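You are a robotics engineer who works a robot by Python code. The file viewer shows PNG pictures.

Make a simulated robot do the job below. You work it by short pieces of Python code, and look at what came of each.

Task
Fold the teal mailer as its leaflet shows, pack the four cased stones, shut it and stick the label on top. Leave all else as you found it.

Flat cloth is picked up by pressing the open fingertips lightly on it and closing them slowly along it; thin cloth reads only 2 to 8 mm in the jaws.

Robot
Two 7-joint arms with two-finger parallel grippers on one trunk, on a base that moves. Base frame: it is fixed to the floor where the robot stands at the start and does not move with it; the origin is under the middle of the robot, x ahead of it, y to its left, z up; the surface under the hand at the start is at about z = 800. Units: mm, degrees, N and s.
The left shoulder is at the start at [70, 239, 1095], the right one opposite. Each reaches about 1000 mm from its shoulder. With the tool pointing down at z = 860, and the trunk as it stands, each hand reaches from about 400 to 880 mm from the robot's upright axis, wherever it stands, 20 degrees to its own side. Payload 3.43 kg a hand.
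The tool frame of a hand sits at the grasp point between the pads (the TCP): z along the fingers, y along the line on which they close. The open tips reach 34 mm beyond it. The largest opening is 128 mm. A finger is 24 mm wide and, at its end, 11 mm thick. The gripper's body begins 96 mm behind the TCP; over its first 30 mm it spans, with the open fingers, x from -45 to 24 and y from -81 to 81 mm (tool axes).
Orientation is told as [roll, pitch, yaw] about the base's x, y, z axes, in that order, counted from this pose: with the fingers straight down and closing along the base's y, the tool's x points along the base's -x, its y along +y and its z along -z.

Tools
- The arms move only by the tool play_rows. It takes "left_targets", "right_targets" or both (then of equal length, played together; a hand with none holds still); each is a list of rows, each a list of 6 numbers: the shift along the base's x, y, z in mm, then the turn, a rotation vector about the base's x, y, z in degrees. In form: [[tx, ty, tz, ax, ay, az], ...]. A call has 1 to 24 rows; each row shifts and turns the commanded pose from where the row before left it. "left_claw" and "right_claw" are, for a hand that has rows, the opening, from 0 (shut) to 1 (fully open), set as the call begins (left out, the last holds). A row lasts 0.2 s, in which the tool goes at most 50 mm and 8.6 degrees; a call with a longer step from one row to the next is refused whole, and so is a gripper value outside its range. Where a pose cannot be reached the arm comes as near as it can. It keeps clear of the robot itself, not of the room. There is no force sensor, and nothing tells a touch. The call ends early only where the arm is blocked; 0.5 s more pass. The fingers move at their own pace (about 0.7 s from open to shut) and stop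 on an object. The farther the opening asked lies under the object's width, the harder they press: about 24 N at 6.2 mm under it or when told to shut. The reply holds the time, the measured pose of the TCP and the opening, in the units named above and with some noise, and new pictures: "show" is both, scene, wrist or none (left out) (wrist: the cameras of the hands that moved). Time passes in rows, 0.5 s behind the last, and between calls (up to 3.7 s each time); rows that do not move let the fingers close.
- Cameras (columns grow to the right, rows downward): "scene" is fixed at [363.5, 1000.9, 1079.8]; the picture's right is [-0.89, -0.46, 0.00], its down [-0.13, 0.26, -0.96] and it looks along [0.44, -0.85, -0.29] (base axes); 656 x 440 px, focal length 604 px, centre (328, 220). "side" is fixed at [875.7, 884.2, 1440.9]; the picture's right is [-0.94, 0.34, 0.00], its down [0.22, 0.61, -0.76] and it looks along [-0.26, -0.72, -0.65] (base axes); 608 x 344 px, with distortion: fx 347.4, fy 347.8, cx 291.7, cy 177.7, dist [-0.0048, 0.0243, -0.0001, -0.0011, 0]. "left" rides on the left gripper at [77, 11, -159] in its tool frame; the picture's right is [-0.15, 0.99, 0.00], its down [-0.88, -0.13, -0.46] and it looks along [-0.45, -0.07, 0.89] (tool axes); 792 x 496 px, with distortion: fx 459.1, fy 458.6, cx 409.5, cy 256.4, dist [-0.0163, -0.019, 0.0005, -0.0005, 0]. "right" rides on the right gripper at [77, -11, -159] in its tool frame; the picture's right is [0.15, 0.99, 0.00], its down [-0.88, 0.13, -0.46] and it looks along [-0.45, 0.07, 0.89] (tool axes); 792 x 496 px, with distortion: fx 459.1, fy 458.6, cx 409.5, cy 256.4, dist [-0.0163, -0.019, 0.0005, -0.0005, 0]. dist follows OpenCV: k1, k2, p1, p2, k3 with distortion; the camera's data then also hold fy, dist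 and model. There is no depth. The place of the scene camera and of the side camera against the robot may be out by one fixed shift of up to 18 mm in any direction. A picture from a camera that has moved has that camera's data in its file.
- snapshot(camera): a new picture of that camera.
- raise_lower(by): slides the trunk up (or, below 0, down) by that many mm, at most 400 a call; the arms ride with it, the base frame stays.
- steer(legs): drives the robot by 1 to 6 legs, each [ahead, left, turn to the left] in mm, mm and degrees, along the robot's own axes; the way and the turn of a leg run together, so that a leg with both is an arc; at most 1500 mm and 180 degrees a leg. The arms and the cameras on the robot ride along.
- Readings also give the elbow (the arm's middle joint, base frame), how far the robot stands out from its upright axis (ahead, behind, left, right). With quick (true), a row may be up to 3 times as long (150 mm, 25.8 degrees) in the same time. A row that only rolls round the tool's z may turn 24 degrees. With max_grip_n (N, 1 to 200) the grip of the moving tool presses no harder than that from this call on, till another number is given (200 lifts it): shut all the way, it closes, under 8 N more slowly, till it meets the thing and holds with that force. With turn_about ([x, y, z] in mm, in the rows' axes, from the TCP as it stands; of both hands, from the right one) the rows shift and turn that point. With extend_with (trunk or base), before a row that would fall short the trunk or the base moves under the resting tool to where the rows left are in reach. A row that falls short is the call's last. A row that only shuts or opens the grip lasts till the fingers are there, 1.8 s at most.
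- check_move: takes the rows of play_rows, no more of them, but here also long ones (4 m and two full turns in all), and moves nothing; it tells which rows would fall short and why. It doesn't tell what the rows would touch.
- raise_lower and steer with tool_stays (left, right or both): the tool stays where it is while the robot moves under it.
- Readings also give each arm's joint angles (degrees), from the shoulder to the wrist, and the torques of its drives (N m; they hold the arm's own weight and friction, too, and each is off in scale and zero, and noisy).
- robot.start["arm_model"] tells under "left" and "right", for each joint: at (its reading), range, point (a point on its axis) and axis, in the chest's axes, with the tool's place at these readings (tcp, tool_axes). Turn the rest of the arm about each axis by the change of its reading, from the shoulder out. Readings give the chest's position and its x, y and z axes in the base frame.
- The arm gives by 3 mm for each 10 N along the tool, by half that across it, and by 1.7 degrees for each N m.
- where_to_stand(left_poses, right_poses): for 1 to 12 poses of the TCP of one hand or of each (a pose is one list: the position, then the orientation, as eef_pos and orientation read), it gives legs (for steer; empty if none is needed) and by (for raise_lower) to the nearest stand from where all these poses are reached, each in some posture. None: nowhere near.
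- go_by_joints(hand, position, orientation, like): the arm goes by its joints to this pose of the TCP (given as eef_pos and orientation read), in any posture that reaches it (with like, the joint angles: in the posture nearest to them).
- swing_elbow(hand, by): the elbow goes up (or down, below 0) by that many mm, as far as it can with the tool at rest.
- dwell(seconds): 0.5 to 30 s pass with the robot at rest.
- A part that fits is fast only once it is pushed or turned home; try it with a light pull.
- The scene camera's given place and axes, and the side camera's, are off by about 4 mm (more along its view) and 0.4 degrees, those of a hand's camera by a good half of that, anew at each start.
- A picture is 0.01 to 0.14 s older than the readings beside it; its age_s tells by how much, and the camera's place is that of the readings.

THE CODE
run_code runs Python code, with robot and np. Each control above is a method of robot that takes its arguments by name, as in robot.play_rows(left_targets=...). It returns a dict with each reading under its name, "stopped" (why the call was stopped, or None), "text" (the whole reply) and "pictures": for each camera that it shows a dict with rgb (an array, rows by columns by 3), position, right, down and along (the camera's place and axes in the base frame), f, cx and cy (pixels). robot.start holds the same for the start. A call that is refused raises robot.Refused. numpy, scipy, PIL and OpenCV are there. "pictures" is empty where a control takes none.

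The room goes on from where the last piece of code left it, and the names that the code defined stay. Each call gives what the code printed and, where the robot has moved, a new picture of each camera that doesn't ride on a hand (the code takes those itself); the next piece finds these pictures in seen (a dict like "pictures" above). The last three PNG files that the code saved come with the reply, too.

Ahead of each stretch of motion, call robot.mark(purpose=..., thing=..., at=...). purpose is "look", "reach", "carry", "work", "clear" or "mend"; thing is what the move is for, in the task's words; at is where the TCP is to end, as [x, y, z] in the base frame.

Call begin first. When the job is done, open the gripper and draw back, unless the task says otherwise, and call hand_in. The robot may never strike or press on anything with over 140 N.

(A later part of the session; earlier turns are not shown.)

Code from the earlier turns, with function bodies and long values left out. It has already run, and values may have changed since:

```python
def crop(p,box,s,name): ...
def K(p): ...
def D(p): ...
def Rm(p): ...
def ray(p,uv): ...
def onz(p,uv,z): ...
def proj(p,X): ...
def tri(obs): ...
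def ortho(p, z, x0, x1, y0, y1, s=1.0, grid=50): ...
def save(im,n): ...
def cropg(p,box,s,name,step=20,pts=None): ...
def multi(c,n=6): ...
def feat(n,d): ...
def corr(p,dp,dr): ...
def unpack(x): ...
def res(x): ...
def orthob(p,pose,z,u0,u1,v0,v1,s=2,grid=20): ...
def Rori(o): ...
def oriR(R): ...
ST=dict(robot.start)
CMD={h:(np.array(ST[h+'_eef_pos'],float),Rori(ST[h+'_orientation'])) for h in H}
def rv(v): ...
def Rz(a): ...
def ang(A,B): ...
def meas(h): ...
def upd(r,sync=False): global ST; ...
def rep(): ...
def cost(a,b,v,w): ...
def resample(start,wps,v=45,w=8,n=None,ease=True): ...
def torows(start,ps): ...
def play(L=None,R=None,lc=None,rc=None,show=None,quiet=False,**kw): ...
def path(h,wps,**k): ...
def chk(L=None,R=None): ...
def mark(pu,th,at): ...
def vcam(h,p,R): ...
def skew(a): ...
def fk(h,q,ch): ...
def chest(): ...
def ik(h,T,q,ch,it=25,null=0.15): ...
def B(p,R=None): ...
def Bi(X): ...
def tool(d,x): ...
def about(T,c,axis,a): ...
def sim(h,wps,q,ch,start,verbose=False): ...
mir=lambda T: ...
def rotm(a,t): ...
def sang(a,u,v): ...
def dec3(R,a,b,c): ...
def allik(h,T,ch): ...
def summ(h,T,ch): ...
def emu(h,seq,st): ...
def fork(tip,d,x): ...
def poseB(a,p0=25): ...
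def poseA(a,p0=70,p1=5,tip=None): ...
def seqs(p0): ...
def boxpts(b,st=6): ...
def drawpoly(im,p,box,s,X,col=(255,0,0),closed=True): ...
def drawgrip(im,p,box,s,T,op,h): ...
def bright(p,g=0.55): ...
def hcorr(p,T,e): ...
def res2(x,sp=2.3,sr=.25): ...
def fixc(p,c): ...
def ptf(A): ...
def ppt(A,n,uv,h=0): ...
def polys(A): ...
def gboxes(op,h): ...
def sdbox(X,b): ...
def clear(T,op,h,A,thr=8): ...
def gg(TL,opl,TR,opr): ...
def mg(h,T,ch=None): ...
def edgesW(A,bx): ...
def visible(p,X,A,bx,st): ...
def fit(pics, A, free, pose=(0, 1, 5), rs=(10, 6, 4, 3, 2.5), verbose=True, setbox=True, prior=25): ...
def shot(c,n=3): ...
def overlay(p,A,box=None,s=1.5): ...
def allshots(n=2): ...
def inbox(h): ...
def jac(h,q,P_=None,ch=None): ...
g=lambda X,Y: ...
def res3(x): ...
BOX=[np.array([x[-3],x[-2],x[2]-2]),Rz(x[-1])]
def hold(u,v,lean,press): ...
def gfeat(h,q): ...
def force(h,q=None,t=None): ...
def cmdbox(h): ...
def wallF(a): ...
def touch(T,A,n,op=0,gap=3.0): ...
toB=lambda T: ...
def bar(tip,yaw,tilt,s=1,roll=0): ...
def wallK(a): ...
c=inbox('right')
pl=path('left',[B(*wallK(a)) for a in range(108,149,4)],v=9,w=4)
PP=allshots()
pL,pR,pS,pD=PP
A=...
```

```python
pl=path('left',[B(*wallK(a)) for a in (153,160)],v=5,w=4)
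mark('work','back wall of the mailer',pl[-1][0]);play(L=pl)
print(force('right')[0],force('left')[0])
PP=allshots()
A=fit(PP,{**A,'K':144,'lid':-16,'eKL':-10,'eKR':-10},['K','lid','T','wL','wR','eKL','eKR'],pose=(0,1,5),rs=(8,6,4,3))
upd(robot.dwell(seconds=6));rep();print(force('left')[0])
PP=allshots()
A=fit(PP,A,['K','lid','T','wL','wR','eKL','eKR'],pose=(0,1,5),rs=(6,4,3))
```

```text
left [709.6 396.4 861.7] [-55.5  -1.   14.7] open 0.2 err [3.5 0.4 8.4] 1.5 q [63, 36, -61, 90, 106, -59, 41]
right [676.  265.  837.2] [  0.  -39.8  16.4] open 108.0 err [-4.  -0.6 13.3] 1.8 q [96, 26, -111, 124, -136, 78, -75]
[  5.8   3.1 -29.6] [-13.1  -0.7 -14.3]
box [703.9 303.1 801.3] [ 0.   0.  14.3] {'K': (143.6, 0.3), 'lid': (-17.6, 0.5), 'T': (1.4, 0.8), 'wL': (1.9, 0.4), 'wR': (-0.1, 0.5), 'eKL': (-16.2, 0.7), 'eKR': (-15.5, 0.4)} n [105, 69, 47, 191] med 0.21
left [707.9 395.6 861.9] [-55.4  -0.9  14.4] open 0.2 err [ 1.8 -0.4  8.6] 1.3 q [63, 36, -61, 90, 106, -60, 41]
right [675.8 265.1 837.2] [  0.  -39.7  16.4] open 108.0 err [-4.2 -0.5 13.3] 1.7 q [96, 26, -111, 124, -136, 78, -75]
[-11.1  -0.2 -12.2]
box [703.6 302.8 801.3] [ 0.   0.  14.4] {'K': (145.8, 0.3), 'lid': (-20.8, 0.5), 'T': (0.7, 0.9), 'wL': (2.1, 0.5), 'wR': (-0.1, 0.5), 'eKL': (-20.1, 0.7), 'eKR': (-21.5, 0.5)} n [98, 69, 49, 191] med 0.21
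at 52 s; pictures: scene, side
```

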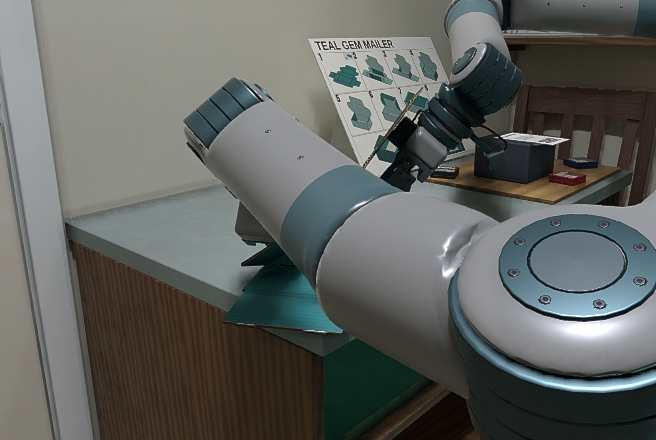

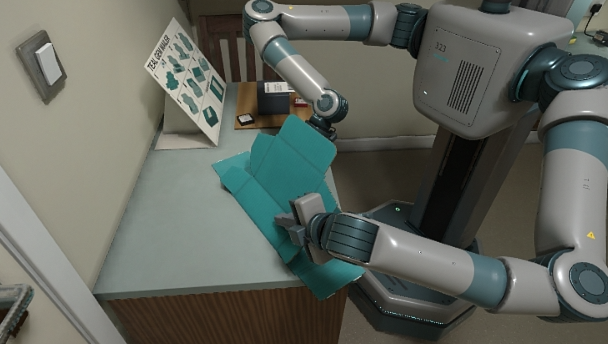

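```python
T=bar((118,148,42),-6,22)
pl=path('left',[B(*wallK(a)) for a in (145,130,110,90,78)]+[B(*T)],v=22,w=6)
mark('reach','back left ear of the mailer',pl[-1][0]);play(L=pl)
PP=allshots();pL,pR,pS,pD=PP
A=fit(PP,{**A,'K':82,'lid':-10,'eKL':-8,'eKR':-8},['K','lid','T','wL','wR','eKL','eKR','F'],pose=(0,1,5),rs=(16,10,6,4,3))
print(clear(inbox('left'),0,'left',A,25))
save(np.hstack([overlay(pD,A,(190,70,390,310),2.5),overlay(bright(pL,.8),A,s=1.21)[:600]]),'a.png')
```

```text
left [774.2 504.7 857.9] [-68.1   0.    8.4] open 0.2 err [-2.4 -1.9  1.9] 0.1 q [64, 29, -52, 51, 124, -82, 8]
right [676.  265.2 837.3] [  0.  -39.3  16.4] open 108.0 err [-4.  -0.4 13.4] 1.3 q [97, 26, -111, 124, -136, 78, -76]
box [702.1 304.6 801.3] [ 0.   0.  14.5] {'K': (81.7, 0.3), 'lid': (-7.6, 0.5), 'T': (-0.5, 0.5), 'wL': (1.0, 0.4), 'wR': (-0.1, 0.4), 'eKL': (-7.5, 0.4), 'eKR': (-9.8, 0.7), 'F': (78.2, 0.3)} n [171, 64, 70, 277] med 0.38
{'f:eKL': 23.2}
at 55 s; pictures: scene, side, a.png
```

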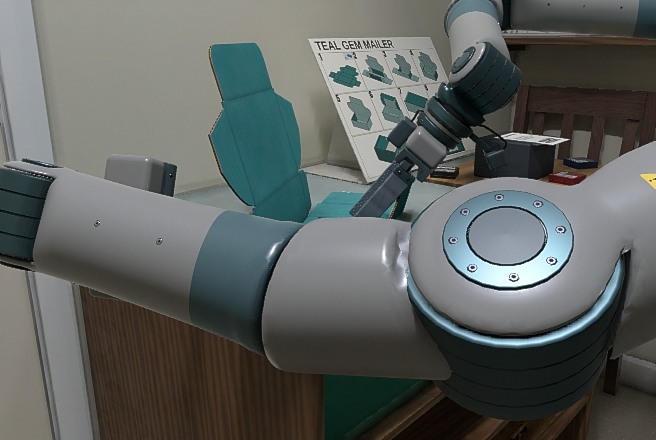

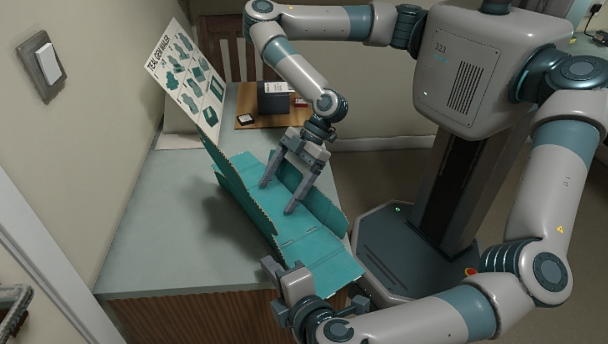

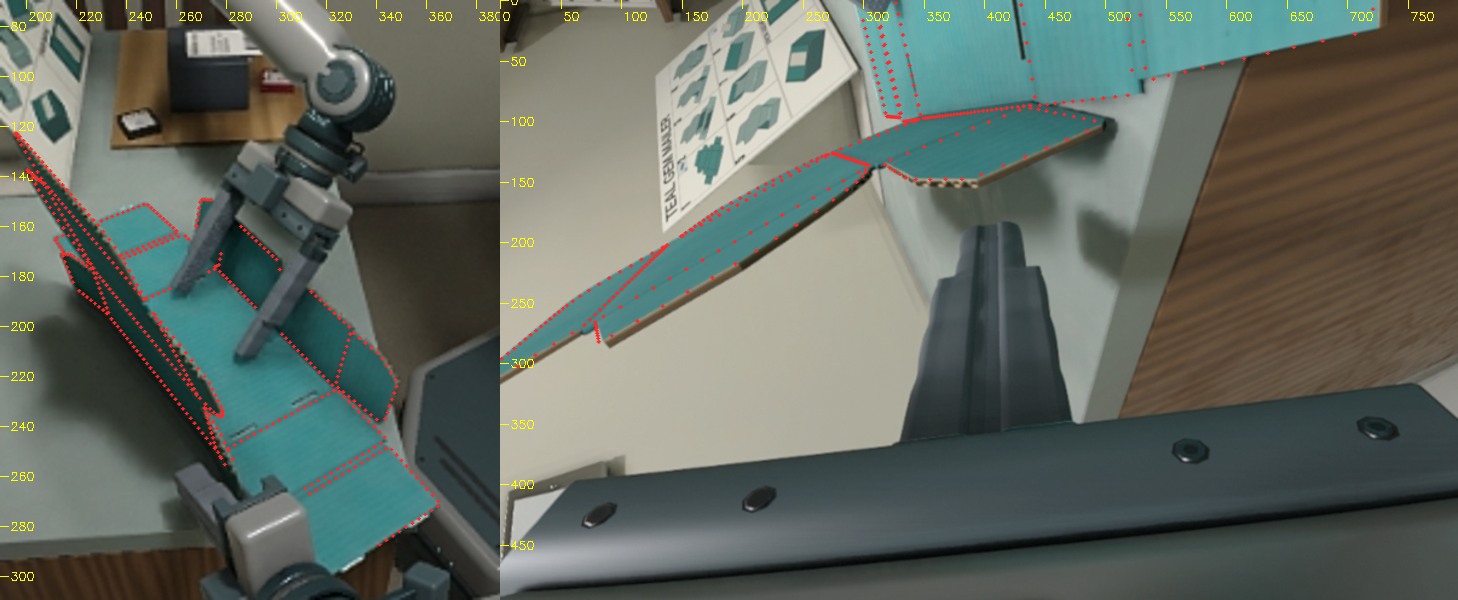

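```python
pl=path('left',[B(*wallK(a)) for a in (76,90,105,120,132)],v=24,w=6);pl+=resample(pl[-1],[B(*wallK(a)) for a in (140,150,163)],v=8,w=4)
mark('work','back wall of the mailer',pl[-1][0]);play(L=pl)
A.update(K=146,lid=-21,eKL=-20,eKR=-20)
for dt in (0,3,7,14):
    if dt: upd(robot.dwell(seconds=dt))
    PP=allshots(1);print(ST['clock'],force('left')[0],meas('left')[0]-CMD['left'][0],end=' ')
    A=fit(PP,A,['K','lid','eKL','eKR'],pose=(0,1,5),rs=(8,5,3))
```

```text
left [705.9 397.4 860.6] [-55.8  -1.1  15.8] open 0.2 err [ 5.5  0.4 10. ] 1.9 q [62, 38, -62, 92, 105, -58, 43]
right [677.2 264.9 836.4] [  0.  -39.5  16.7] open 108.0 err [-2.8 -0.7 12.5] 1.6 q [97, 26, -111, 124, -136, 78, -76]
57.9 [-15.7   0.1 -13.1] [ 5.5  0.4 10. ] box [702.  303.  801.3] [ 0.   0.  14.8] {'K': (146.6, 0.2), 'lid': (-22.2, 0.4), 'eKL': (-18.6, 0.8), 'eKR': (-23.5, 0.5)} n [99, 75, 41, 191] med 0.32
61.8 [-14.   -0.1 -12.3] [ 3.3 -0.9  9.1] box [701.8 303.9 801.3] [ 0.   0.  14.9] {'K': (147.6, 0.2), 'lid': (-24.3, 0.4), 'eKL': (-26.6, 1.2), 'eKR': (-27.7, 0.5)} n [95, 76, 39, 192] med 0.29
68.8 [-12.4  -1.2 -12.9] [3.8 0.  9.1] box [702.  303.8 801.3] [ 0.  0. 15.] {'K': (147.8, 0.3), 'lid': (-24.3, 0.4), 'eKL': (-26.5, 1.0), 'eKR': (-27.9, 0.5)} n [101, 75, 40, 191] med 0.26
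82.8 [-10.2  -1.7 -13.4] [2.7 0.6 8.7] box [701.7 303.9 801.3] [ 0.   0.  15.1] {'K': (148.0, 0.3), 'lid': (-24.7, 0.4), 'eKL': (-27.5, 1.1), 'eKR': (-29.5, 0.5)} n [100, 73, 40, 190] med 0.3
at 83 s; pictures: scene, side
```

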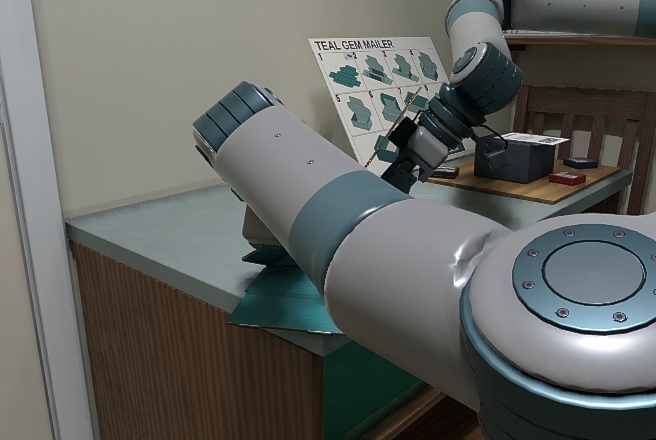

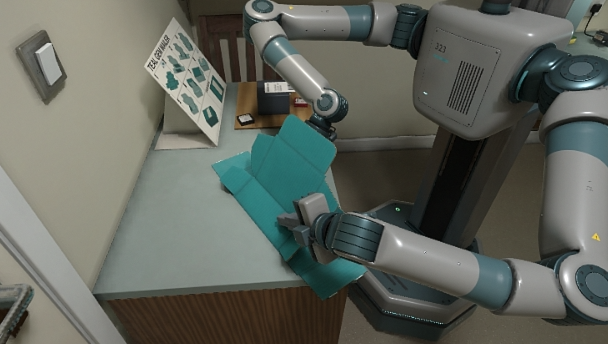

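```python
T=bar((116,150,24),-6,28)
pl=path('left',[B(*wallK(a)) for a in (145,130,110,90,78)]+[B(*T)],v=22,w=6)
mark('reach','back left ear of the mailer',pl[-1][0]);play(L=pl)
PP=allshots();pL,pR,pS,pD=PP
A=fit(PP,{**A,'K':84,'lid':-10,'eKL':-10,'eKR':-10},['K','lid','T','wL','wR','eKL','eKR','F'],pose=(0,1,5),rs=(10,6,4,3))
print(clear(inbox('left'),0,'left',A,25))
cropg(pL,(150,40,550,260),3.5,'a.png')
```

```text
left [768.6 506.3 843.9] [-61.9   0.    9. ] open 0.2 err [-1.3 -2.2  2.6] 0.1 q [64, 30, -54, 55, 120, -80, 10]
right [675.5 265.2 836.5] [  0.  -39.2  17. ] open 108.0 err [-4.5 -0.4 12.6] 1.5 q [97, 26, -111, 124, -136, 77, -76]
box [700.6 304.3 801.3] [ 0.   0.  15.1] {'K': (85.4, 0.3), 'lid': (-10.8, 0.4), 'T': (-2.6, 0.6), 'wL': (1.0, 0.4), 'wR': (-0.5, 0.4), 'eKL': (-12.6, 0.5), 'eKR': (-15.1, 0.8), 'F': (78.4, 0.4)} n [148, 69, 67, 270] med 0.37
{'f:eKL': 20.6, 'f:table': 18.2}
at 85 s; pictures: scene, side, a.png
```

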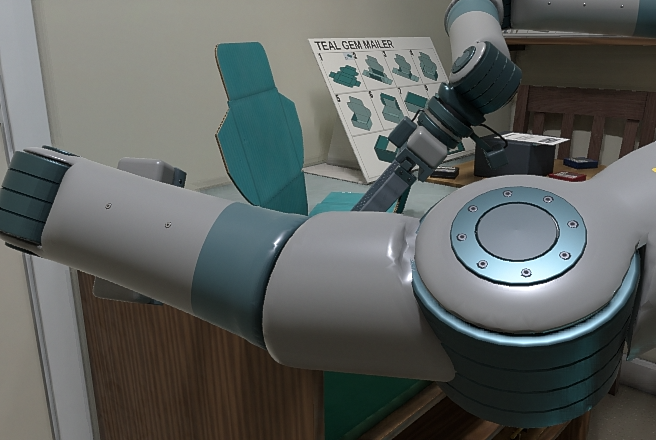

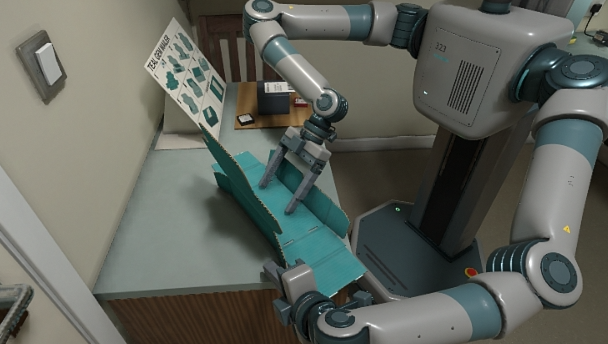

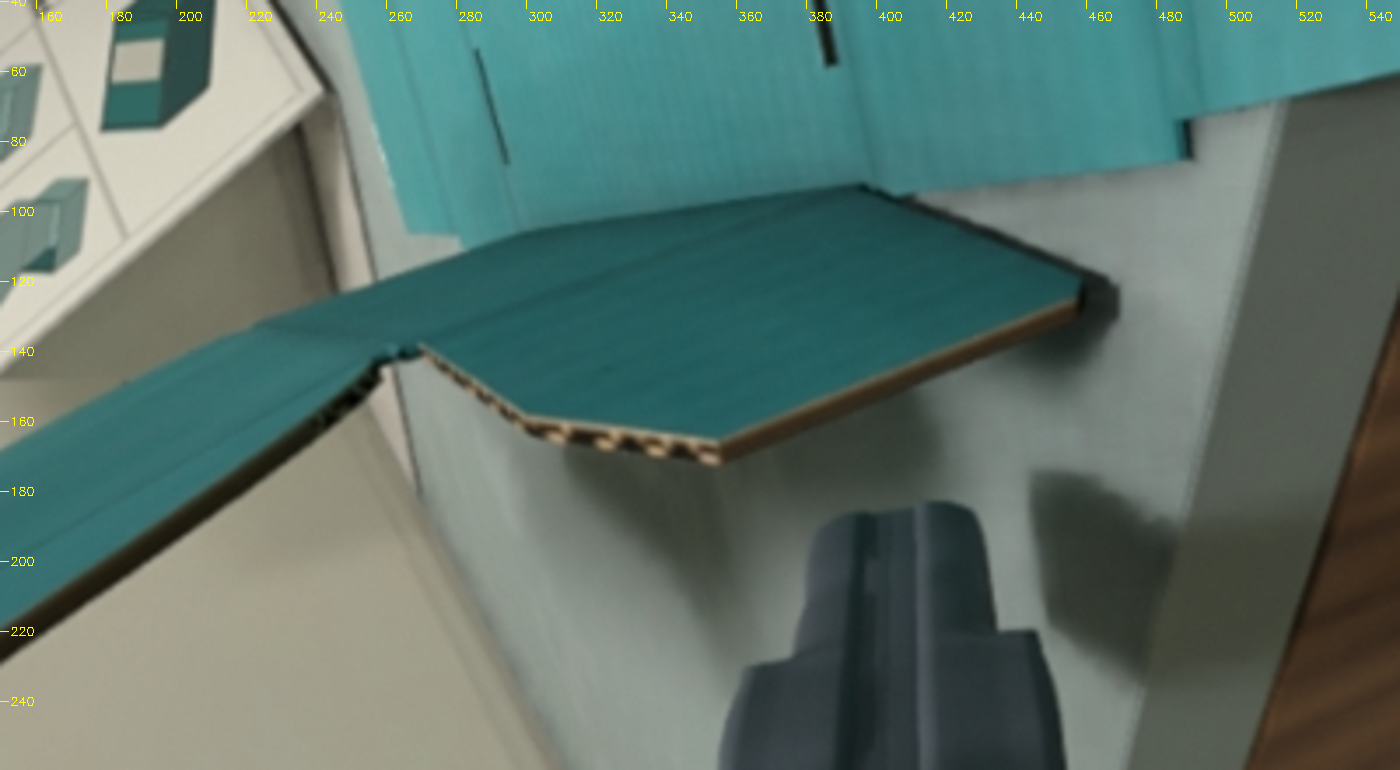

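```python
def earP(e,w,s,A,r=45,zc=20):
    # w: 'F' or 'K'; s: +1 left, -1 right
    n='e'+w+('L' if s>0 else 'R');sg=1 if w=='K' else -1;f=lambda xs,ys:np.interp(e,xs,ys)
    Aa={**A,n:e,w:A[w]+f([-15,20,80,140],[0,3,2,-2])}
    tip=ppt(Aa,n,(sg*(67+zc),s*(105+f([0,60,120,160],[r+3,r-3,r+1,r]))))
    T=touch(bar(tip,sg*f([-15,30,110,160],[-10,-6,5,16]),30,s),Aa,n,gap=2.)
    return (T[0]+[0,0,21-(T[0]+34*T[1][:,2])[2]],T[1])
c=inbox('right')
for e in (-12,20,50,80,110,135,160):
    T=earP(e,'K',1,A);print(e,T[0]+34*T[1][:,2],clear(T,0,'left',{**A,'eKL':e}),mg('left',T),gg(T,0,c,108))
for e in (-7,20,50,80,110,135,160):
    T=earP(e,'F',1,A);print(e,T[0]+34*T[1][:,2],clear(T,0,'left',{**A,'eKL':88,'eFL':e}),mg('left',T),gg(T,0,c,108),{k:v for k,v in clear(c,108,'right',{**A,'eFL':e},10).items() if 'eFL' in k})
```

```text
-12 [ 92.  149.1  21. ] {'f:eKL': -0.4} (13, 36) 140
20 [ 65.7 153.3  21. ] {'f:eKL': 1.2} (13, 39) 130
50 [ 43.2 142.7  21. ] {'f:eKL': 1.6} (21, 46) 110
80 [ 26.8 121.5  21. ] {'f:eKL': 2.3} (28, 52) 85
110 [22.9 98.5 21. ] {'f:eKL': 1.8, 'B:iL': 14.9, 'B:table': 17.5} (35, 50) 61
135 [28.7 81.2 21. ] {'f:eKL': 1.3, 'B:iL': 14.9, 'B:table': 17.2} (42, 46) 48
160 [41.6 67.2 21. ] {'f:eKL': 1.5, 'B:iL': 14.9, 'B:table': 17.2} (44, 44) 47
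-7 [-91.2 150.8  21. ] {'f:eFL': -0.9} (25, 25) 111 {}
20 [-68.9 153.6  21. ] {'f:eFL': 1.4} (31, 31) 110 {}
50 [-46.3 143.1  21. ] {'f:eFL': 2.2} (36, 38) 98 {}
80 [-29.8 121.7  21. ] {'f:eFL': 1.7} (32, 44) 78 {}
110 [-26.2  98.1  21. ] {'f:eFL': 2.0, 'B:iL': 14.9, 'B:table': 17.2} (29, 48) 56 {}
135 [-32.6  80.5  21. ] {'f:eFL': 0.7, 'B:iL': 14.9, 'B:table': 17.2} (26, 48) 39 {}
160 [-45.8  66.8  21. ] {'f:eFL': 0.5, 'B:iL': 14.9, 'B:table': 17.2} (23, 45) 24 {'f:eFL': 7.1}
at 85 s; pictures: none, as the robot has not moved
```

```python
pl=path('left',[B(*earP(e,'K',1,A)) for e in range(-12,161,12)]+[B(*earP(162,'K',1,A))],v=15,w=5)
mark('work','back left ear of the mailer',pl[-1][0]);play(L=pl)
print(force('left')[0])
PP=allshots();pL,pR,pS,pD=PP
A2=fit(PP,{**A,'eKL':152,'K':80},['K','lid','eKL'],pose=(0,1,5),rs=(10,6,4,3))
save(np.hstack([overlay(pD,A2,(190,70,390,310),2.5),overlay(bright(pL,.8),A2,s=1.21)[:600]]),'a.png')
```

```text
left [708.7 401.9 839.8] [-59.8   0.1  31. ] open 0.2 err [-0.8 -2.8  0.5] 0.2 q [58, 41, -64, 100, 92, -42, 61]
right [675.5 265.3 836.5] [  0.  -39.2  17. ] open 108.0 err [-4.5 -0.3 12.6] 1.5 q [97, 26, -111, 124, -136, 77, -76]
[ 2.1 -2.1 -3.6]
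box [701.2 304.6 801.3] [ 0.   0.  14.9] {'K': (78.3, 0.3), 'lid': (-9.5, 0.5), 'eKL': (153.0, 0.8)} n [100, 65, 99, 223] med 0.48
at 89 s; pictures: scene, side, a.png
```

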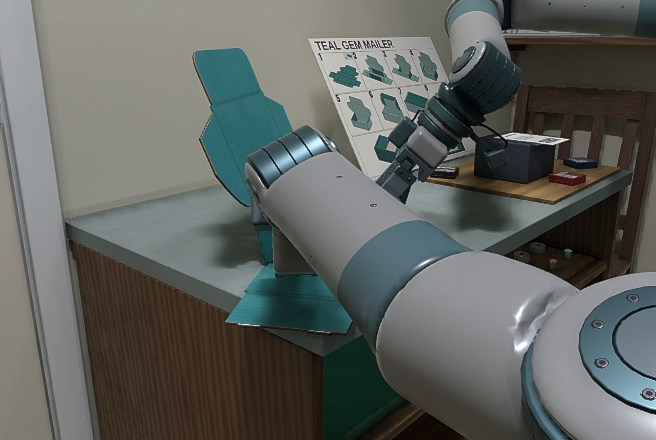

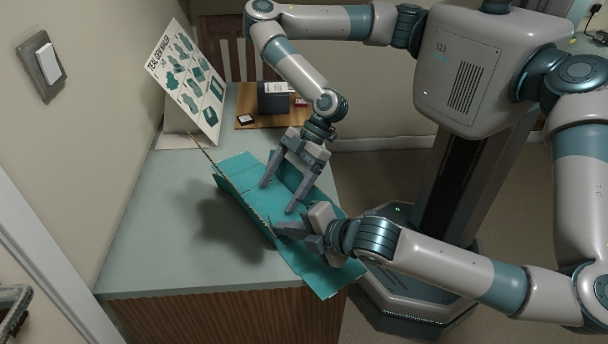

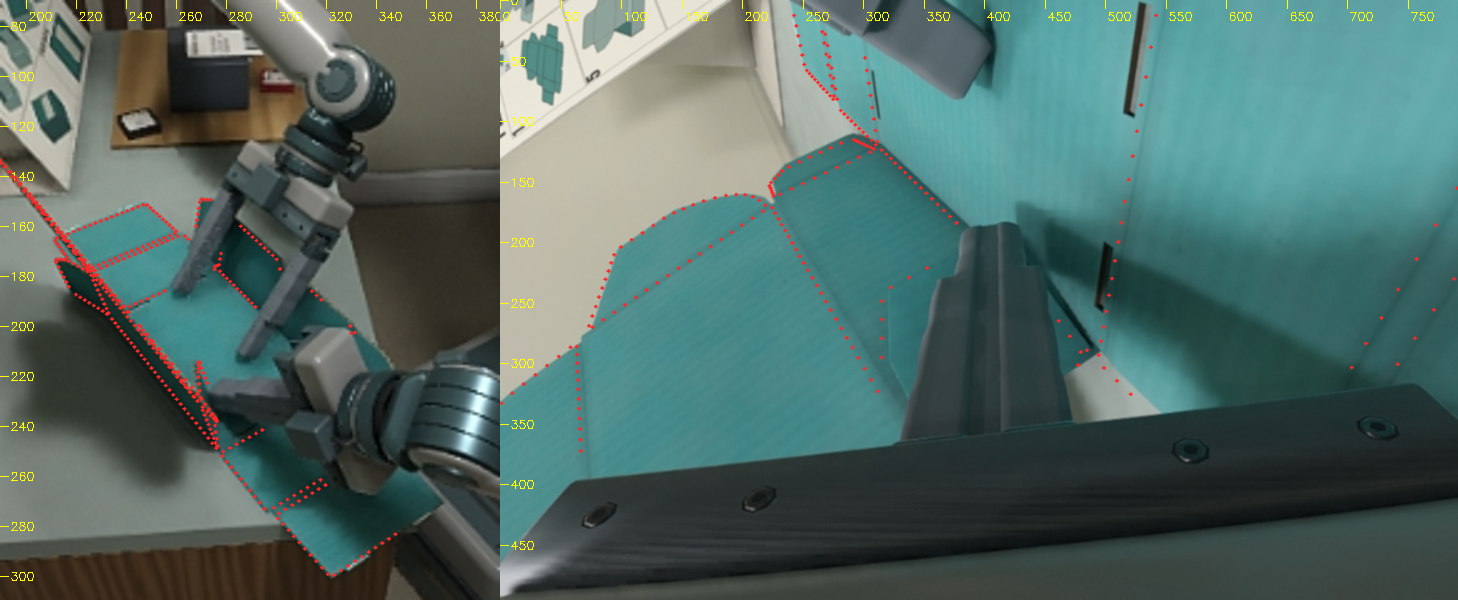

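```python
upd(robot.dwell(seconds=1.5))
T1=earP(-7,'F',1,A);T1=(T1[0]+[-18,0,0],T1[1])
wp=[earP(e,'K',1,A) for e in (140,115,90)]+[bar((0,165,24),4,30),bar((-50,197,24),6,30),bar((-98,190,22),9,30),T1]
pl=path('left',[B(*T) for T in wp],v=26,w=6)
print([clear(toB(T),0,'left',{**A,'eKL':86},10) for T in pl[4:]])
mark('reach','front left ear of the mailer',pl[-1][0]);play(L=pl)
PP=allshots();pL,pR,pS,pD=PP
A=fit(PP,{**A,'eKL':84,'K':84},['K','lid','eKL','F','eFL'],pose=(0,1,5),rs=(12,8,5,3))
save(np.hstack([overlay(pD,A,(190,70,390,310),2.5),overlay(pS,A,(200,130,440,340),2.86)[:600]]),'a.png')
```

```text
[{}, {}, {}, {}, {}, {}, {}, {}]
left [543.1 446.9 841.5] [-60.   -0.1  24.5] open 0.2 err [-1.8 -2.3  2.2] 0.4 q [48, 61, -60, 123, 100, -39, 55]
right [675.6 265.4 836.5] [  0.  -39.2  16.9] open 108.0 err [-4.4 -0.2 12.6] 1.4 q [97, 26, -111, 124, -136, 77, -76]
box [701.9 305.1 801.3] [ 0.  0. 15.] {'K': (79.2, 0.3), 'lid': (-10.9, 0.5), 'eKL': (85.8, 1.2), 'F': (75.7, 0.4), 'eFL': (-6.4, 1.0)} n [128, 72, 214, 291] med 0.4
at 94 s; pictures: scene, side, a.png
```

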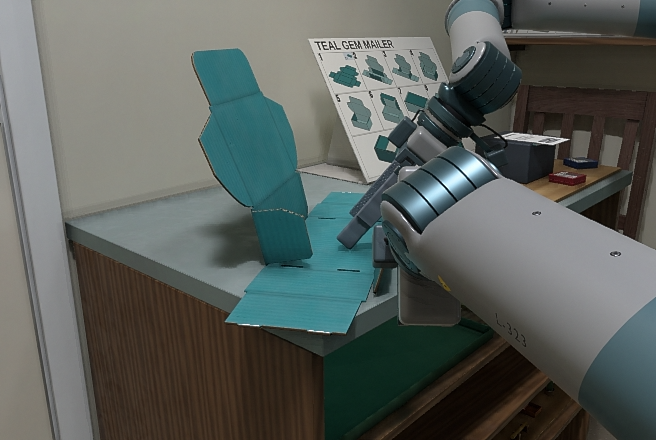

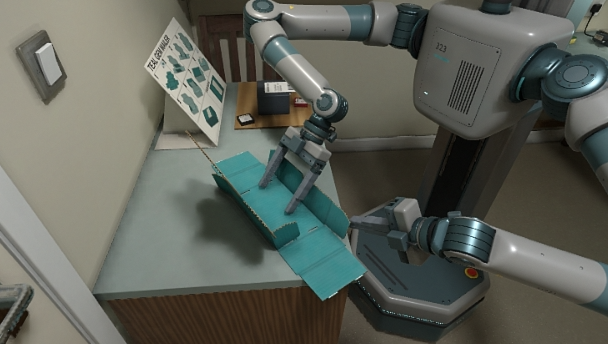

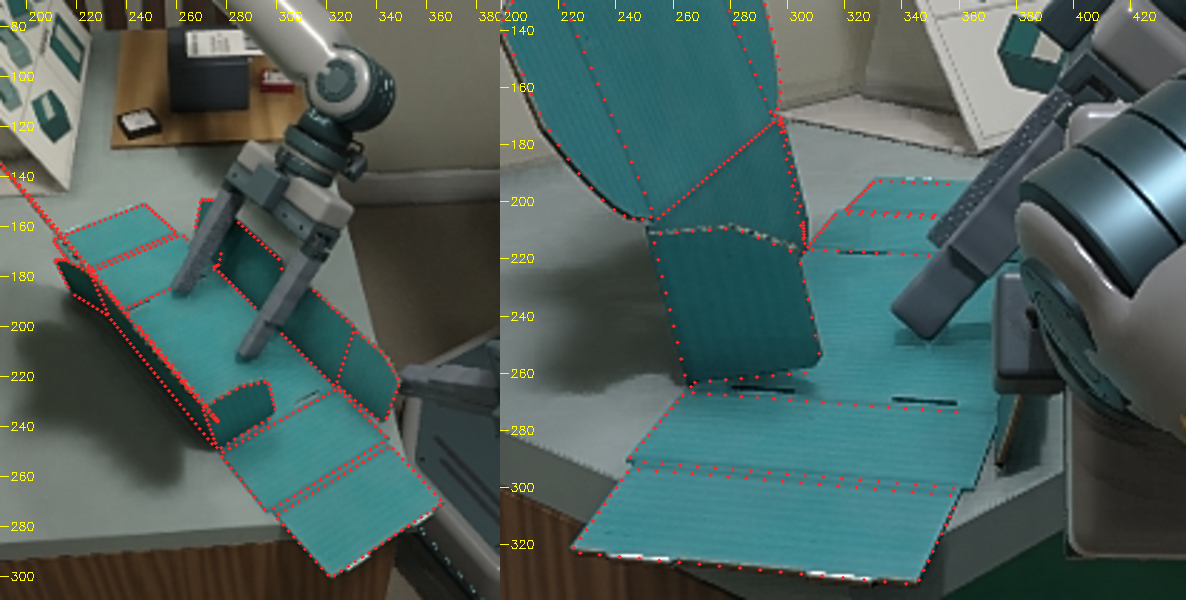

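```python
pl=path('left',[B(*earP(e,'F',1,A)) for e in range(-7,160,12)]+[B(*earP(164,'F',1,A))],v=15,w=5)
mark('work','front left ear of the mailer',pl[-1][0]);play(L=pl)
print(force('left')[0])
PP=allshots();pL,pR,pS,pD=PP
A2=fit(PP,{**A,'eFL':152,'F':72},['K','lid','eKL','F','eFL'],pose=(0,1,5),rs=(10,6,4,3))
save(np.hstack([overlay(pD,A2,(190,70,390,310),2.5),overlay(bright(pL,.8),A2,s=1.21)[:600]]),'a.png')
```

```text
left [637.  382.6 841.7] [-59.9  -0.1  -0.7] open 0.2 err [-0.3 -1.7  2.4] 0.3 q [58, 38, -60, 92, 117, -67, 26]
right [675.6 265.5 836.5] [  0.  -39.2  16.9] open 108.0 err [-4.4 -0.1 12.6] 1.4 q [97, 26, -111, 124, -136, 77, -76]
[-1.3 -1.1 -1.9]
box [702.1 304.5 801.3] [ 0.   0.  15.1] {'K': (79.7, 0.5), 'lid': (-11.6, 0.7), 'eKL': (83.9, 1.5), 'F': (69.2, 0.3), 'eFL': (161.2, 1.0)} n [57, 97, 68, 221] med 0.41
at 96 s; pictures: scene, side, a.png
```

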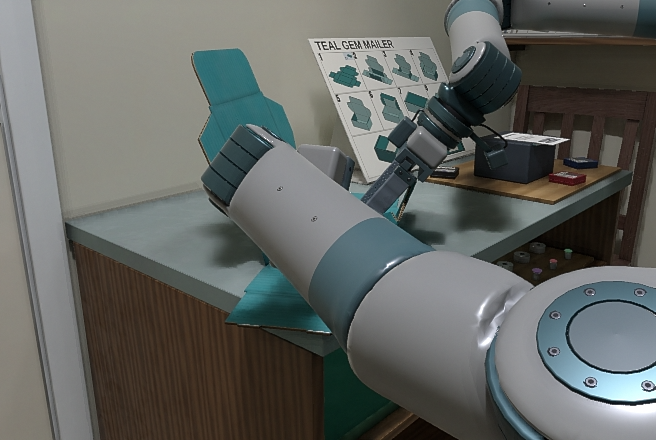

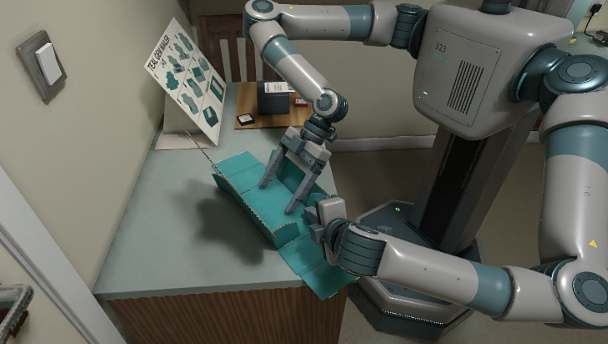

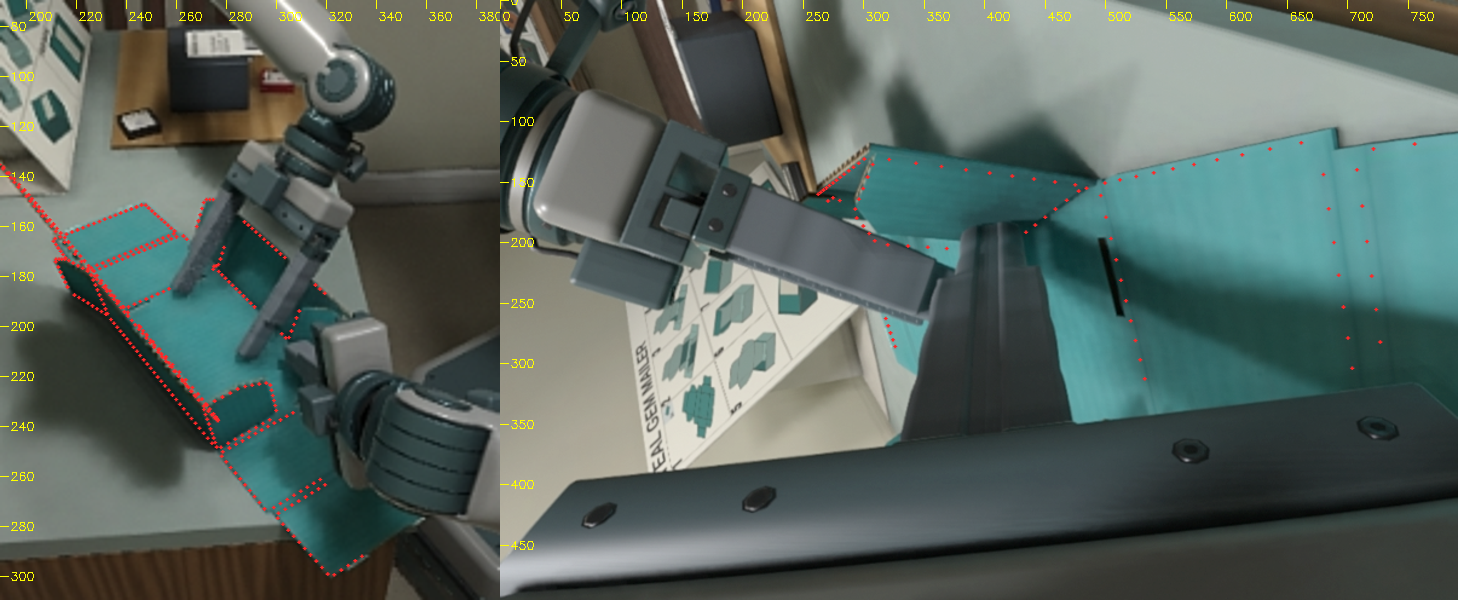

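```python
wp=[earP(e,'F',1,A) for e in (140,115,90)]+[bar((0,160,28),0,30),bar((75,165,36),-4,24),bar((112,135,42),-6,20),bar((108,85,45),-6,18)]
pl=path('left',[B(*T) for T in wp],v=28,w=6)
Ax={**A,'eKL':85,'eFL':88,'F':72};print([clear(toB(T),0,'left',Ax,10) for T in pl[4:]])
mark('reach','back wall of the mailer',pl[-1][0]);play(L=pl)
PP=allshots();pL,pR,pS,pD=PP
A=fit(PP,Ax,['K','lid','eKL','F','eFL','eFR','eKR'],pose=(0,1,5),rs=(12,8,5,3))
save(np.hstack([overlay(pD,A,(190,70,390,310),2.5),overlay(bright(pL,.8),A,s=1.21)[:600]]),'a.png')
def pinchF(v,ztip,s=-1): return fork((-67,v,ztip),(0,0,-1),(0,s,0))
c=inbox('right');wp=[(c[0]+[0,0,8],c[1]),(c[0]+[-25,0,70],c[1]),pinchF(-45,88),pinchF(-45,8)]
pr=path('right',[B(*T) for T in wp],v=30,w=8)
print(len(pr),[clear(toB(T),70,'right',A,8) for T in pr],mg('right',wp[-1]));chk(R=pr)
```

```text
[{}, {}, {}, {}, {}, {}, {}, {}]
left [778.2 444.4 857. ] [-72.1   0.    9.1] open 0.2 err [-0.9 -2.2  0.2] 0.1 q [61, 26, -51, 57, 125, -75, 10]
right [675.6 265.5 836.5] [  0.  -39.2  16.8] open 108.0 err [-4.4 -0.1 12.6] 1.4 q [97, 26, -111, 124, -136, 77, -76]
box [701.1 307.1 801.3] [ 0.  0. 15.] {'K': (78.6, 0.3), 'lid': (-10.0, 0.4), 'eKL': (85.3, 1.4), 'F': (71.2, 0.3), 'eFL': (82.7, 0.8), 'eFR': (-5.4, 0.9), 'eKR': (-15.1, 0.7)} n [98, 79, 73, 230] med 0.4
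19 [{'f:base': 2.0, 'f:table': 4.1}, {}, {}, {}, {}, {}, {}, {}, {'f:F': 3.9}, {'f:F': 3.5}, {'f:F': 5.9}, {}, {}, {}, {}, {}, {}, {}, {'f:base': 7.0}] (14, 38)
right hand would fall short: row 14, 15, 16 (row 14: joint 7 at its end (1 is at the shoulder); short by 2.0 mm and 8.0 degrees; another posture of the arm reaches the last pose; with extend_with the robot looks for a place from which the rows are in reach)
at 100 s; pictures: scene, side, a.png
```

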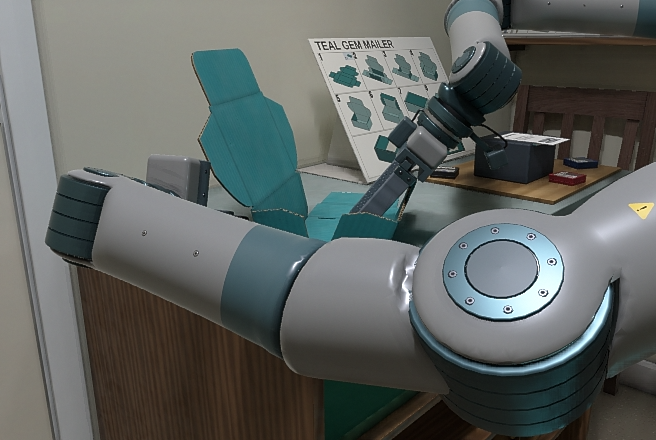

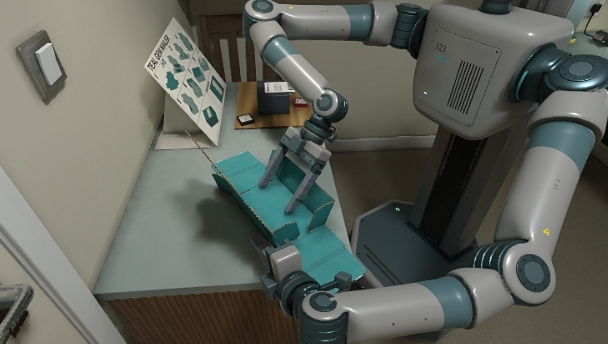

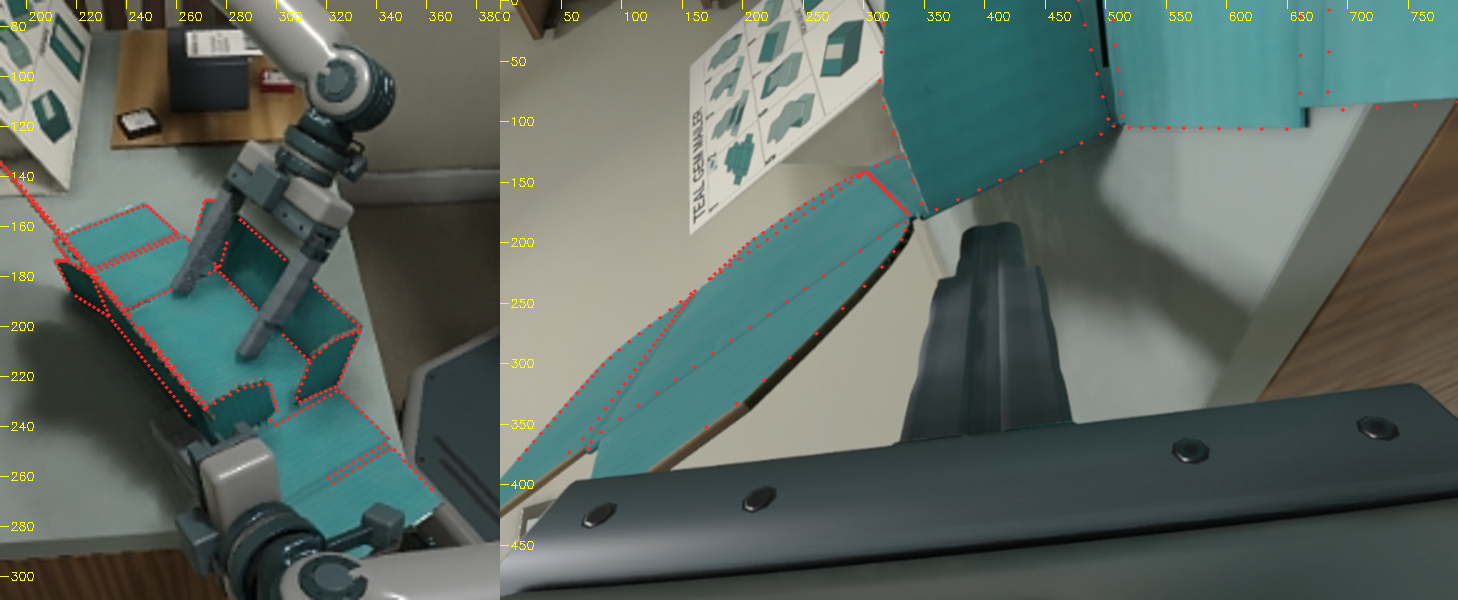

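```python
def pinchF(v,ztip,lean=0,s=-1,yaw=0):
    l=np.radians(lean);T=fork((-67,v,ztip+11.5*abs(np.sin(l))),(0,np.sin(l),-np.cos(l)),(0,s,0));return (T[0],Rz(yaw)@T[1])
for lean in (0,12,25):
    wp=[(c[0]+[0,0,8],c[1]),(c[0]+[-25,0,65],c[1]),pinchF(-45,82,lean,yaw=-15),pinchF(-45,50,lean,yaw=-4),pinchF(-45,6,lean)]
    pr=path('right',[B(*T) for T in wp],v=30,w=8);print(lean,summ('right',B(*wp[-1]),chest()));chk(R=pr)
```

```text
0  b2[-150,-60] m14 [116, 16, -130, 103, -69, 55, 158] b3[-150,-60] m39 [100, 24, -106, 103, 96, -76, -17]
right hand would fall short: row 13, 14, 15, 16, 17 (row 13: joint 7 at its end (1 is at the shoulder); short by 1.0 mm and 4.0 degrees; another posture of the arm reaches the last pose; with extend_with the robot looks for a place from which the rows are in reach)
12  b2[-145,-50] m19 [111, 26, -124, 105, -70, 52, 153] b3[-145,-50] m39 [100, 31, -108, 105, 100, -65, -23]
right hand would fall short: row 13, 14, 15, 16, 17 (row 13: joint 7 at its end (1 is at the shoulder); short by 2.0 mm and 6.0 degrees; another posture of the arm reaches the last pose; with extend_with the robot looks for a place from which the rows are in reach)
25  b2[-140,-35] m27 [103, 36, -116, 106, -69, 49, 145] b3[-140,-35] m38 [95, 38, -103, 106, 104, -57, -31]
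right hand would fall short: row 12, 13, 14, 15, 16 (row 12: joint 7 at its end (1 is at the shoulder); short by 2.0 mm and 6.0 degrees; another posture of the arm reaches the last pose; with extend_with the robot looks for a place from which the rows are in reach)
at 100 s; pictures: scene, side
```

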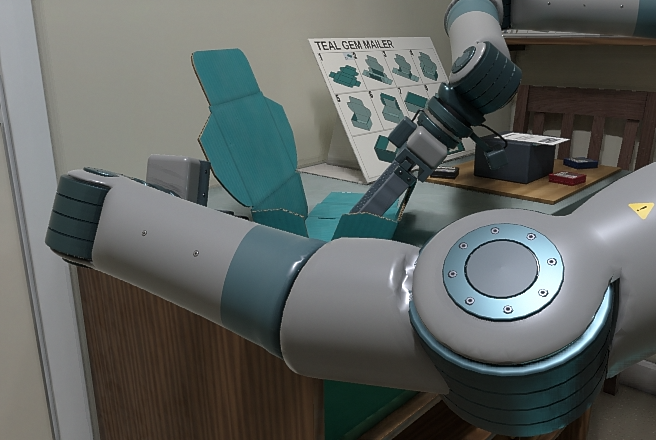

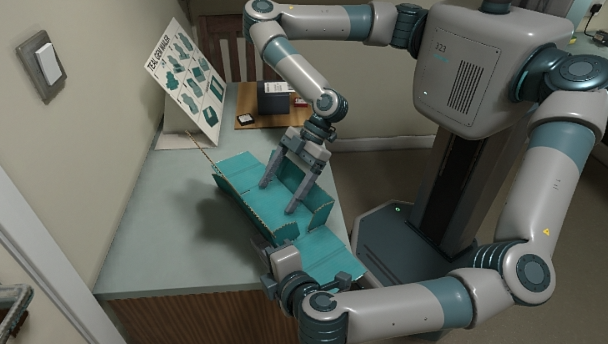

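```python
HP=pinchF(-45,2.7,15,1)
wp=[(c[0]+[0,0,8],c[1]),(c[0]+[-25,0,65],c[1]),pinchF(-45,84,15,1,yaw=18),pinchF(-45,50,15,1,yaw=3),pinchF(-45,6,15,1)]
prH=path('right',[B(*T) for T in wp],v=30,w=8);chk(R=prH)
print(len(prH),[clear(toB(T),60,'right',A,8) for T in prH],min(gg(inbox('left'),0,toB(T),60) for T in prH))
def hull2(T,op):  # fingertip inner corners (v,z) upper/inner and lower/outer
    return [T[0]+T[1]@[0,y,34] for y in (-op/2,op/2)]
def sideUp(a,s=1,u=None):
    f=lambda xs,ys:np.interp(a,xs,ys);n='o'+('L' if s>0 else 'R');Aa={n:a}
    r=f([0,20,55,90],[134,125,62,58]);u=f([0,15,60],[44,44,5]) if u is None else u
    return touch(bar(ppt(Aa,n,(u,s*(108+r))),0,f([0,15,50,90],[0,0,4,10]),s),Aa,n,gap=2)
Ax={**A,'F':90,'K':85}
for a in (0,10,20,35,55,70,90):
    T=sideUp(a);print(a,T[0]+34*T[1][:,2],clear(T,0,'left',{**Ax,'oL':a}),mg('left',T))
```

```text
every row is in reach
19 [{'f:base': 1.8, 'f:table': 3.9}, {}, {}, {}, {}, {}, {}, {}, {'f:F': 3.4}, {'f:F': 1.0}, {'f:F': 4.2}, {'f:F': 6.4}, {}, {}, {}, {'f:F': 5.8}, {'f:F': 6.4}, {'f:F': 6.5}, {'f:base': 5.1, 'f:F': 6.8, 'f:table': 7.2}] 127
0 [ 44. 242. -11.] {'f:iL': 1.0} (30, 29)
10 [ 44.  237.6  11.8] {'f:iL': 1.5} (29, 29)
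20 [ 39.7 229.4  33. ] {'f:iL': 1.5} (27, 31)
35 [ 26.7 194.2  48.7] {'f:iL': 1.7} (27, 36)
55 [  9.3 150.4  47. ] {'f:oL': 1.4, 'f:sL': 3.2} (28, 41)
70 [  5.  134.8  55.4] {'f:oL': 1.5, 'f:sL': 3.7} (27, 44)
90 [  5.  111.7  59. ] {'f:eFL': -0.5, 'f:eKL': 1.3, 'f:oL': 2.2, 'f:sL': 5.0, 'B:table': 9.0} (25, 46)
at 100 s; pictures: scene, side
```

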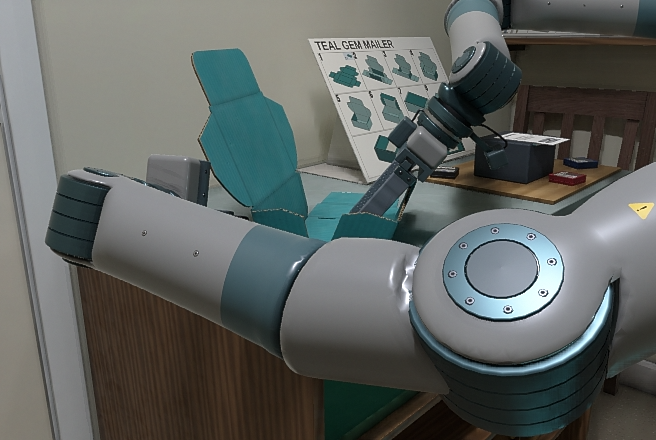

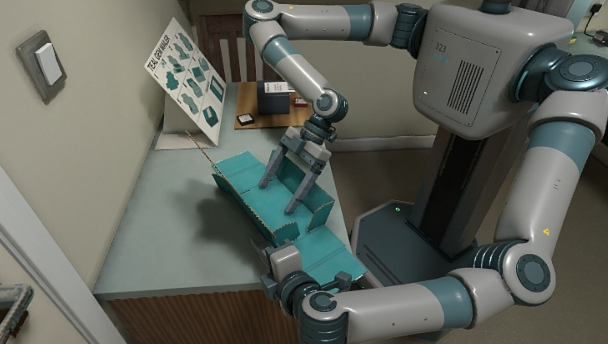

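```python
BOX[0]=np.array([701.8,305.3,801.3])
wp=[(c[0]+[0,0,8],c[1]),(c[0]+[-15,0,78],c[1]),pinchF(-45,96,15,1,yaw=18),pinchF(-45,58,15,1,yaw=3),pinchF(-45,7,15,1)]
prH=path('right',[B(*T) for T in wp],v=32,w=8)
mark('reach','front wall of the mailer',prH[-1][0]);play(R=prH,rc=68)
print(inbox('right')[0]+34*inbox('right')[1][:,2])
play(R=[CMD['right']]*2,rc=0,quiet=True)
play(R=path('right',[B(*pinchF(-45,-7,15,1))],v=6))
print(force('right')[0])
PP=allshots();pL,pR,pS,pD=PP
A=fit(PP,{**A,'F':90},['K','lid','eKL','F','eFL','eFR','eKR'],pose=(0,1,5),rs=(12,8,5,3))
save(np.hstack([overlay(pD,A,(190,70,390,310),2.5),overlay(bright(pR,.8),A,s=1.21)[:600]]),'a.png')
```

```text
left [779.5 445.1 855.9] [-72.    0.    9.1] open 0.2 err [ 0.4 -1.5 -0.9] 0.0 q [62, 27, -53, 58, 126, -74, 10]
right [652.1 234.2 844.6] [ -0.2  14.8 -75.2] open 68.3 err [ 1.1 -1.8  0.5] 0.3 q [93, 35, -98, 107, -83, 70, -23]
[-66.5 -47.1  10.4]
left [777.4 442.3 857.2] [-72.1   0.    9.1] open 0.2 err [-1.7 -4.3  0.4] 0.1 q [62, 27, -53, 57, 126, -74, 10]
right [652.  234.  844.6] [  0.2  14.9 -75. ] open 3.0 err [ 1.  -2.  14.5] 0.2 q [93, 35, -98, 106, -84, 70, -23]
[  3.6   2.4 -28.2]
box [700.5 304.8 801.3] [ 0.   0.  14.9] {'K': (76.2, 0.3), 'lid': (-9.1, 0.4), 'eKL': (83.2, 1.5), 'F': (92.3, 0.3), 'eFL': (82.6, 1.9), 'eFR': (-6.0, 1.0), 'eKR': (-15.9, 0.8)} n [95, 42, 72, 236] med 0.41
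at 106 s; pictures: scene, side, a.png
```

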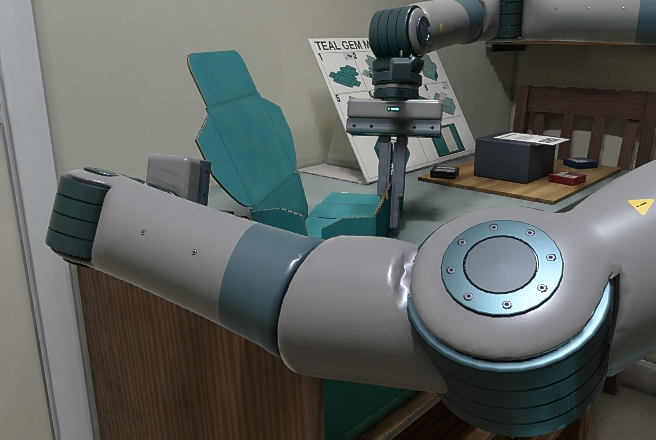

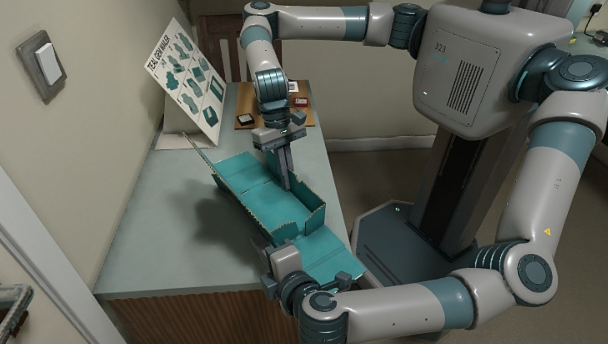

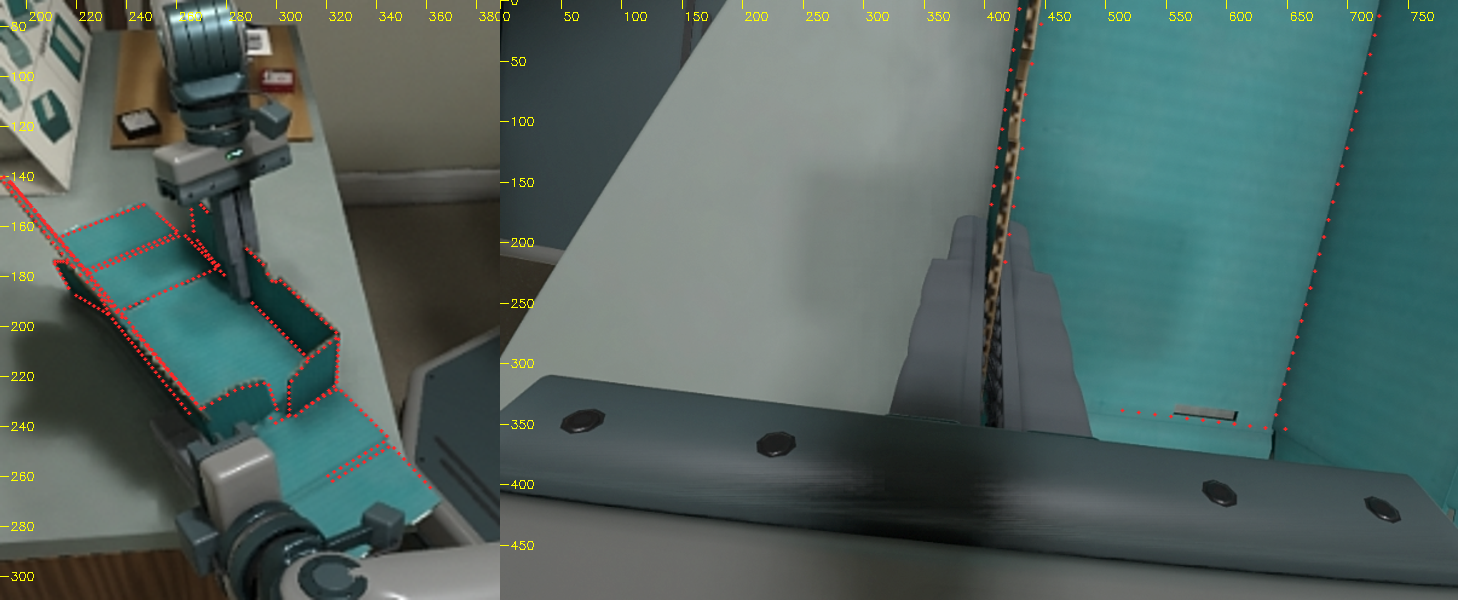

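```python
A['F']=90
def pushK(a): return touch(bar(ppt({'K':a},'K',(67+50,80)),-6,18),{'K':a},'K',gap=2)
pl=path('left',[B(*pushK(80)),B(*pushK(96))],v=9)
mark('work','back wall of the mailer',pl[-1][0]);play(L=pl);print(force('left')[0])
PP=allshots();A=fit(PP,{**A,'K':92},['K','lid','eKL'],pose=(0,1,5),rs=(8,5,3))
upd(robot.dwell(seconds=4))
PP=allshots();A=fit(PP,A,['K','lid','eKL'],pose=(0,1,5),rs=(8,5,3));print(force('left')[0])
T=pushK(85);T=(T[0]+[22,60,0],T[1])
mark('clear','back wall of the mailer',B(*T)[0]);play(L=path('left',[B(*pushK(80)),B(*T)],v=14))
PP=allshots();A=fit(PP,{**A,'K':86},['K','lid','eKL','eFL'],pose=(0,1,5),rs=(8,5,3))
```

```text
left [748.7 432.7 864.9] [-72.1  -0.1   9.5] open 0.2 err [ 0.6 -0.8  0.9] 0.6 q [59, 31, -52, 69, 125, -69, 15]
right [651.3 235.2 843. ] [  0.3  15.  -75. ] open 3.0 err [ 0.3 -0.8 12.9] 0.3 q [93, 35, -98, 106, -84, 70, -23]
[-4.   0.  -1.3]
box [703.  299.9 801.3] [ 0.   0.  14.7] {'K': (95.5, 0.4), 'lid': (-10.6, 0.5), 'eKL': (89.2, 1.9)} n [86, 44, 63, 225] med 0.62
box [703.4 300.6 801.3] [ 0.   0.  14.9] {'K': (96.5, 0.4), 'lid': (-11.5, 0.5), 'eKL': (92.0, 2.1)} n [95, 44, 55, 224] med 0.68
[-3.7 -0.4 -1.5]
left [765.5 494.1 862.7] [-72.1   0.    9. ] open 0.2 err [-1.  -1.5  1.4] 0.1 q [61, 30, -50, 56, 126, -79, 8]
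right [651.4 235.3 843. ] [  0.2  15.1 -74.9] open 3.0 err [ 0.4 -0.7 12.9] 0.2 q [93, 35, -98, 106, -84, 70, -23]
box [701.5 303.6 801.3] [ 0.   0.  15.1] {'K': (85.7, 0.2), 'lid': (-10.0, 0.3), 'eKL': (88.4, 1.6), 'eFL': (86.3, 1.0)} n [115, 42, 82, 307] med 0.36
at 113 s; pictures: scene, side
```

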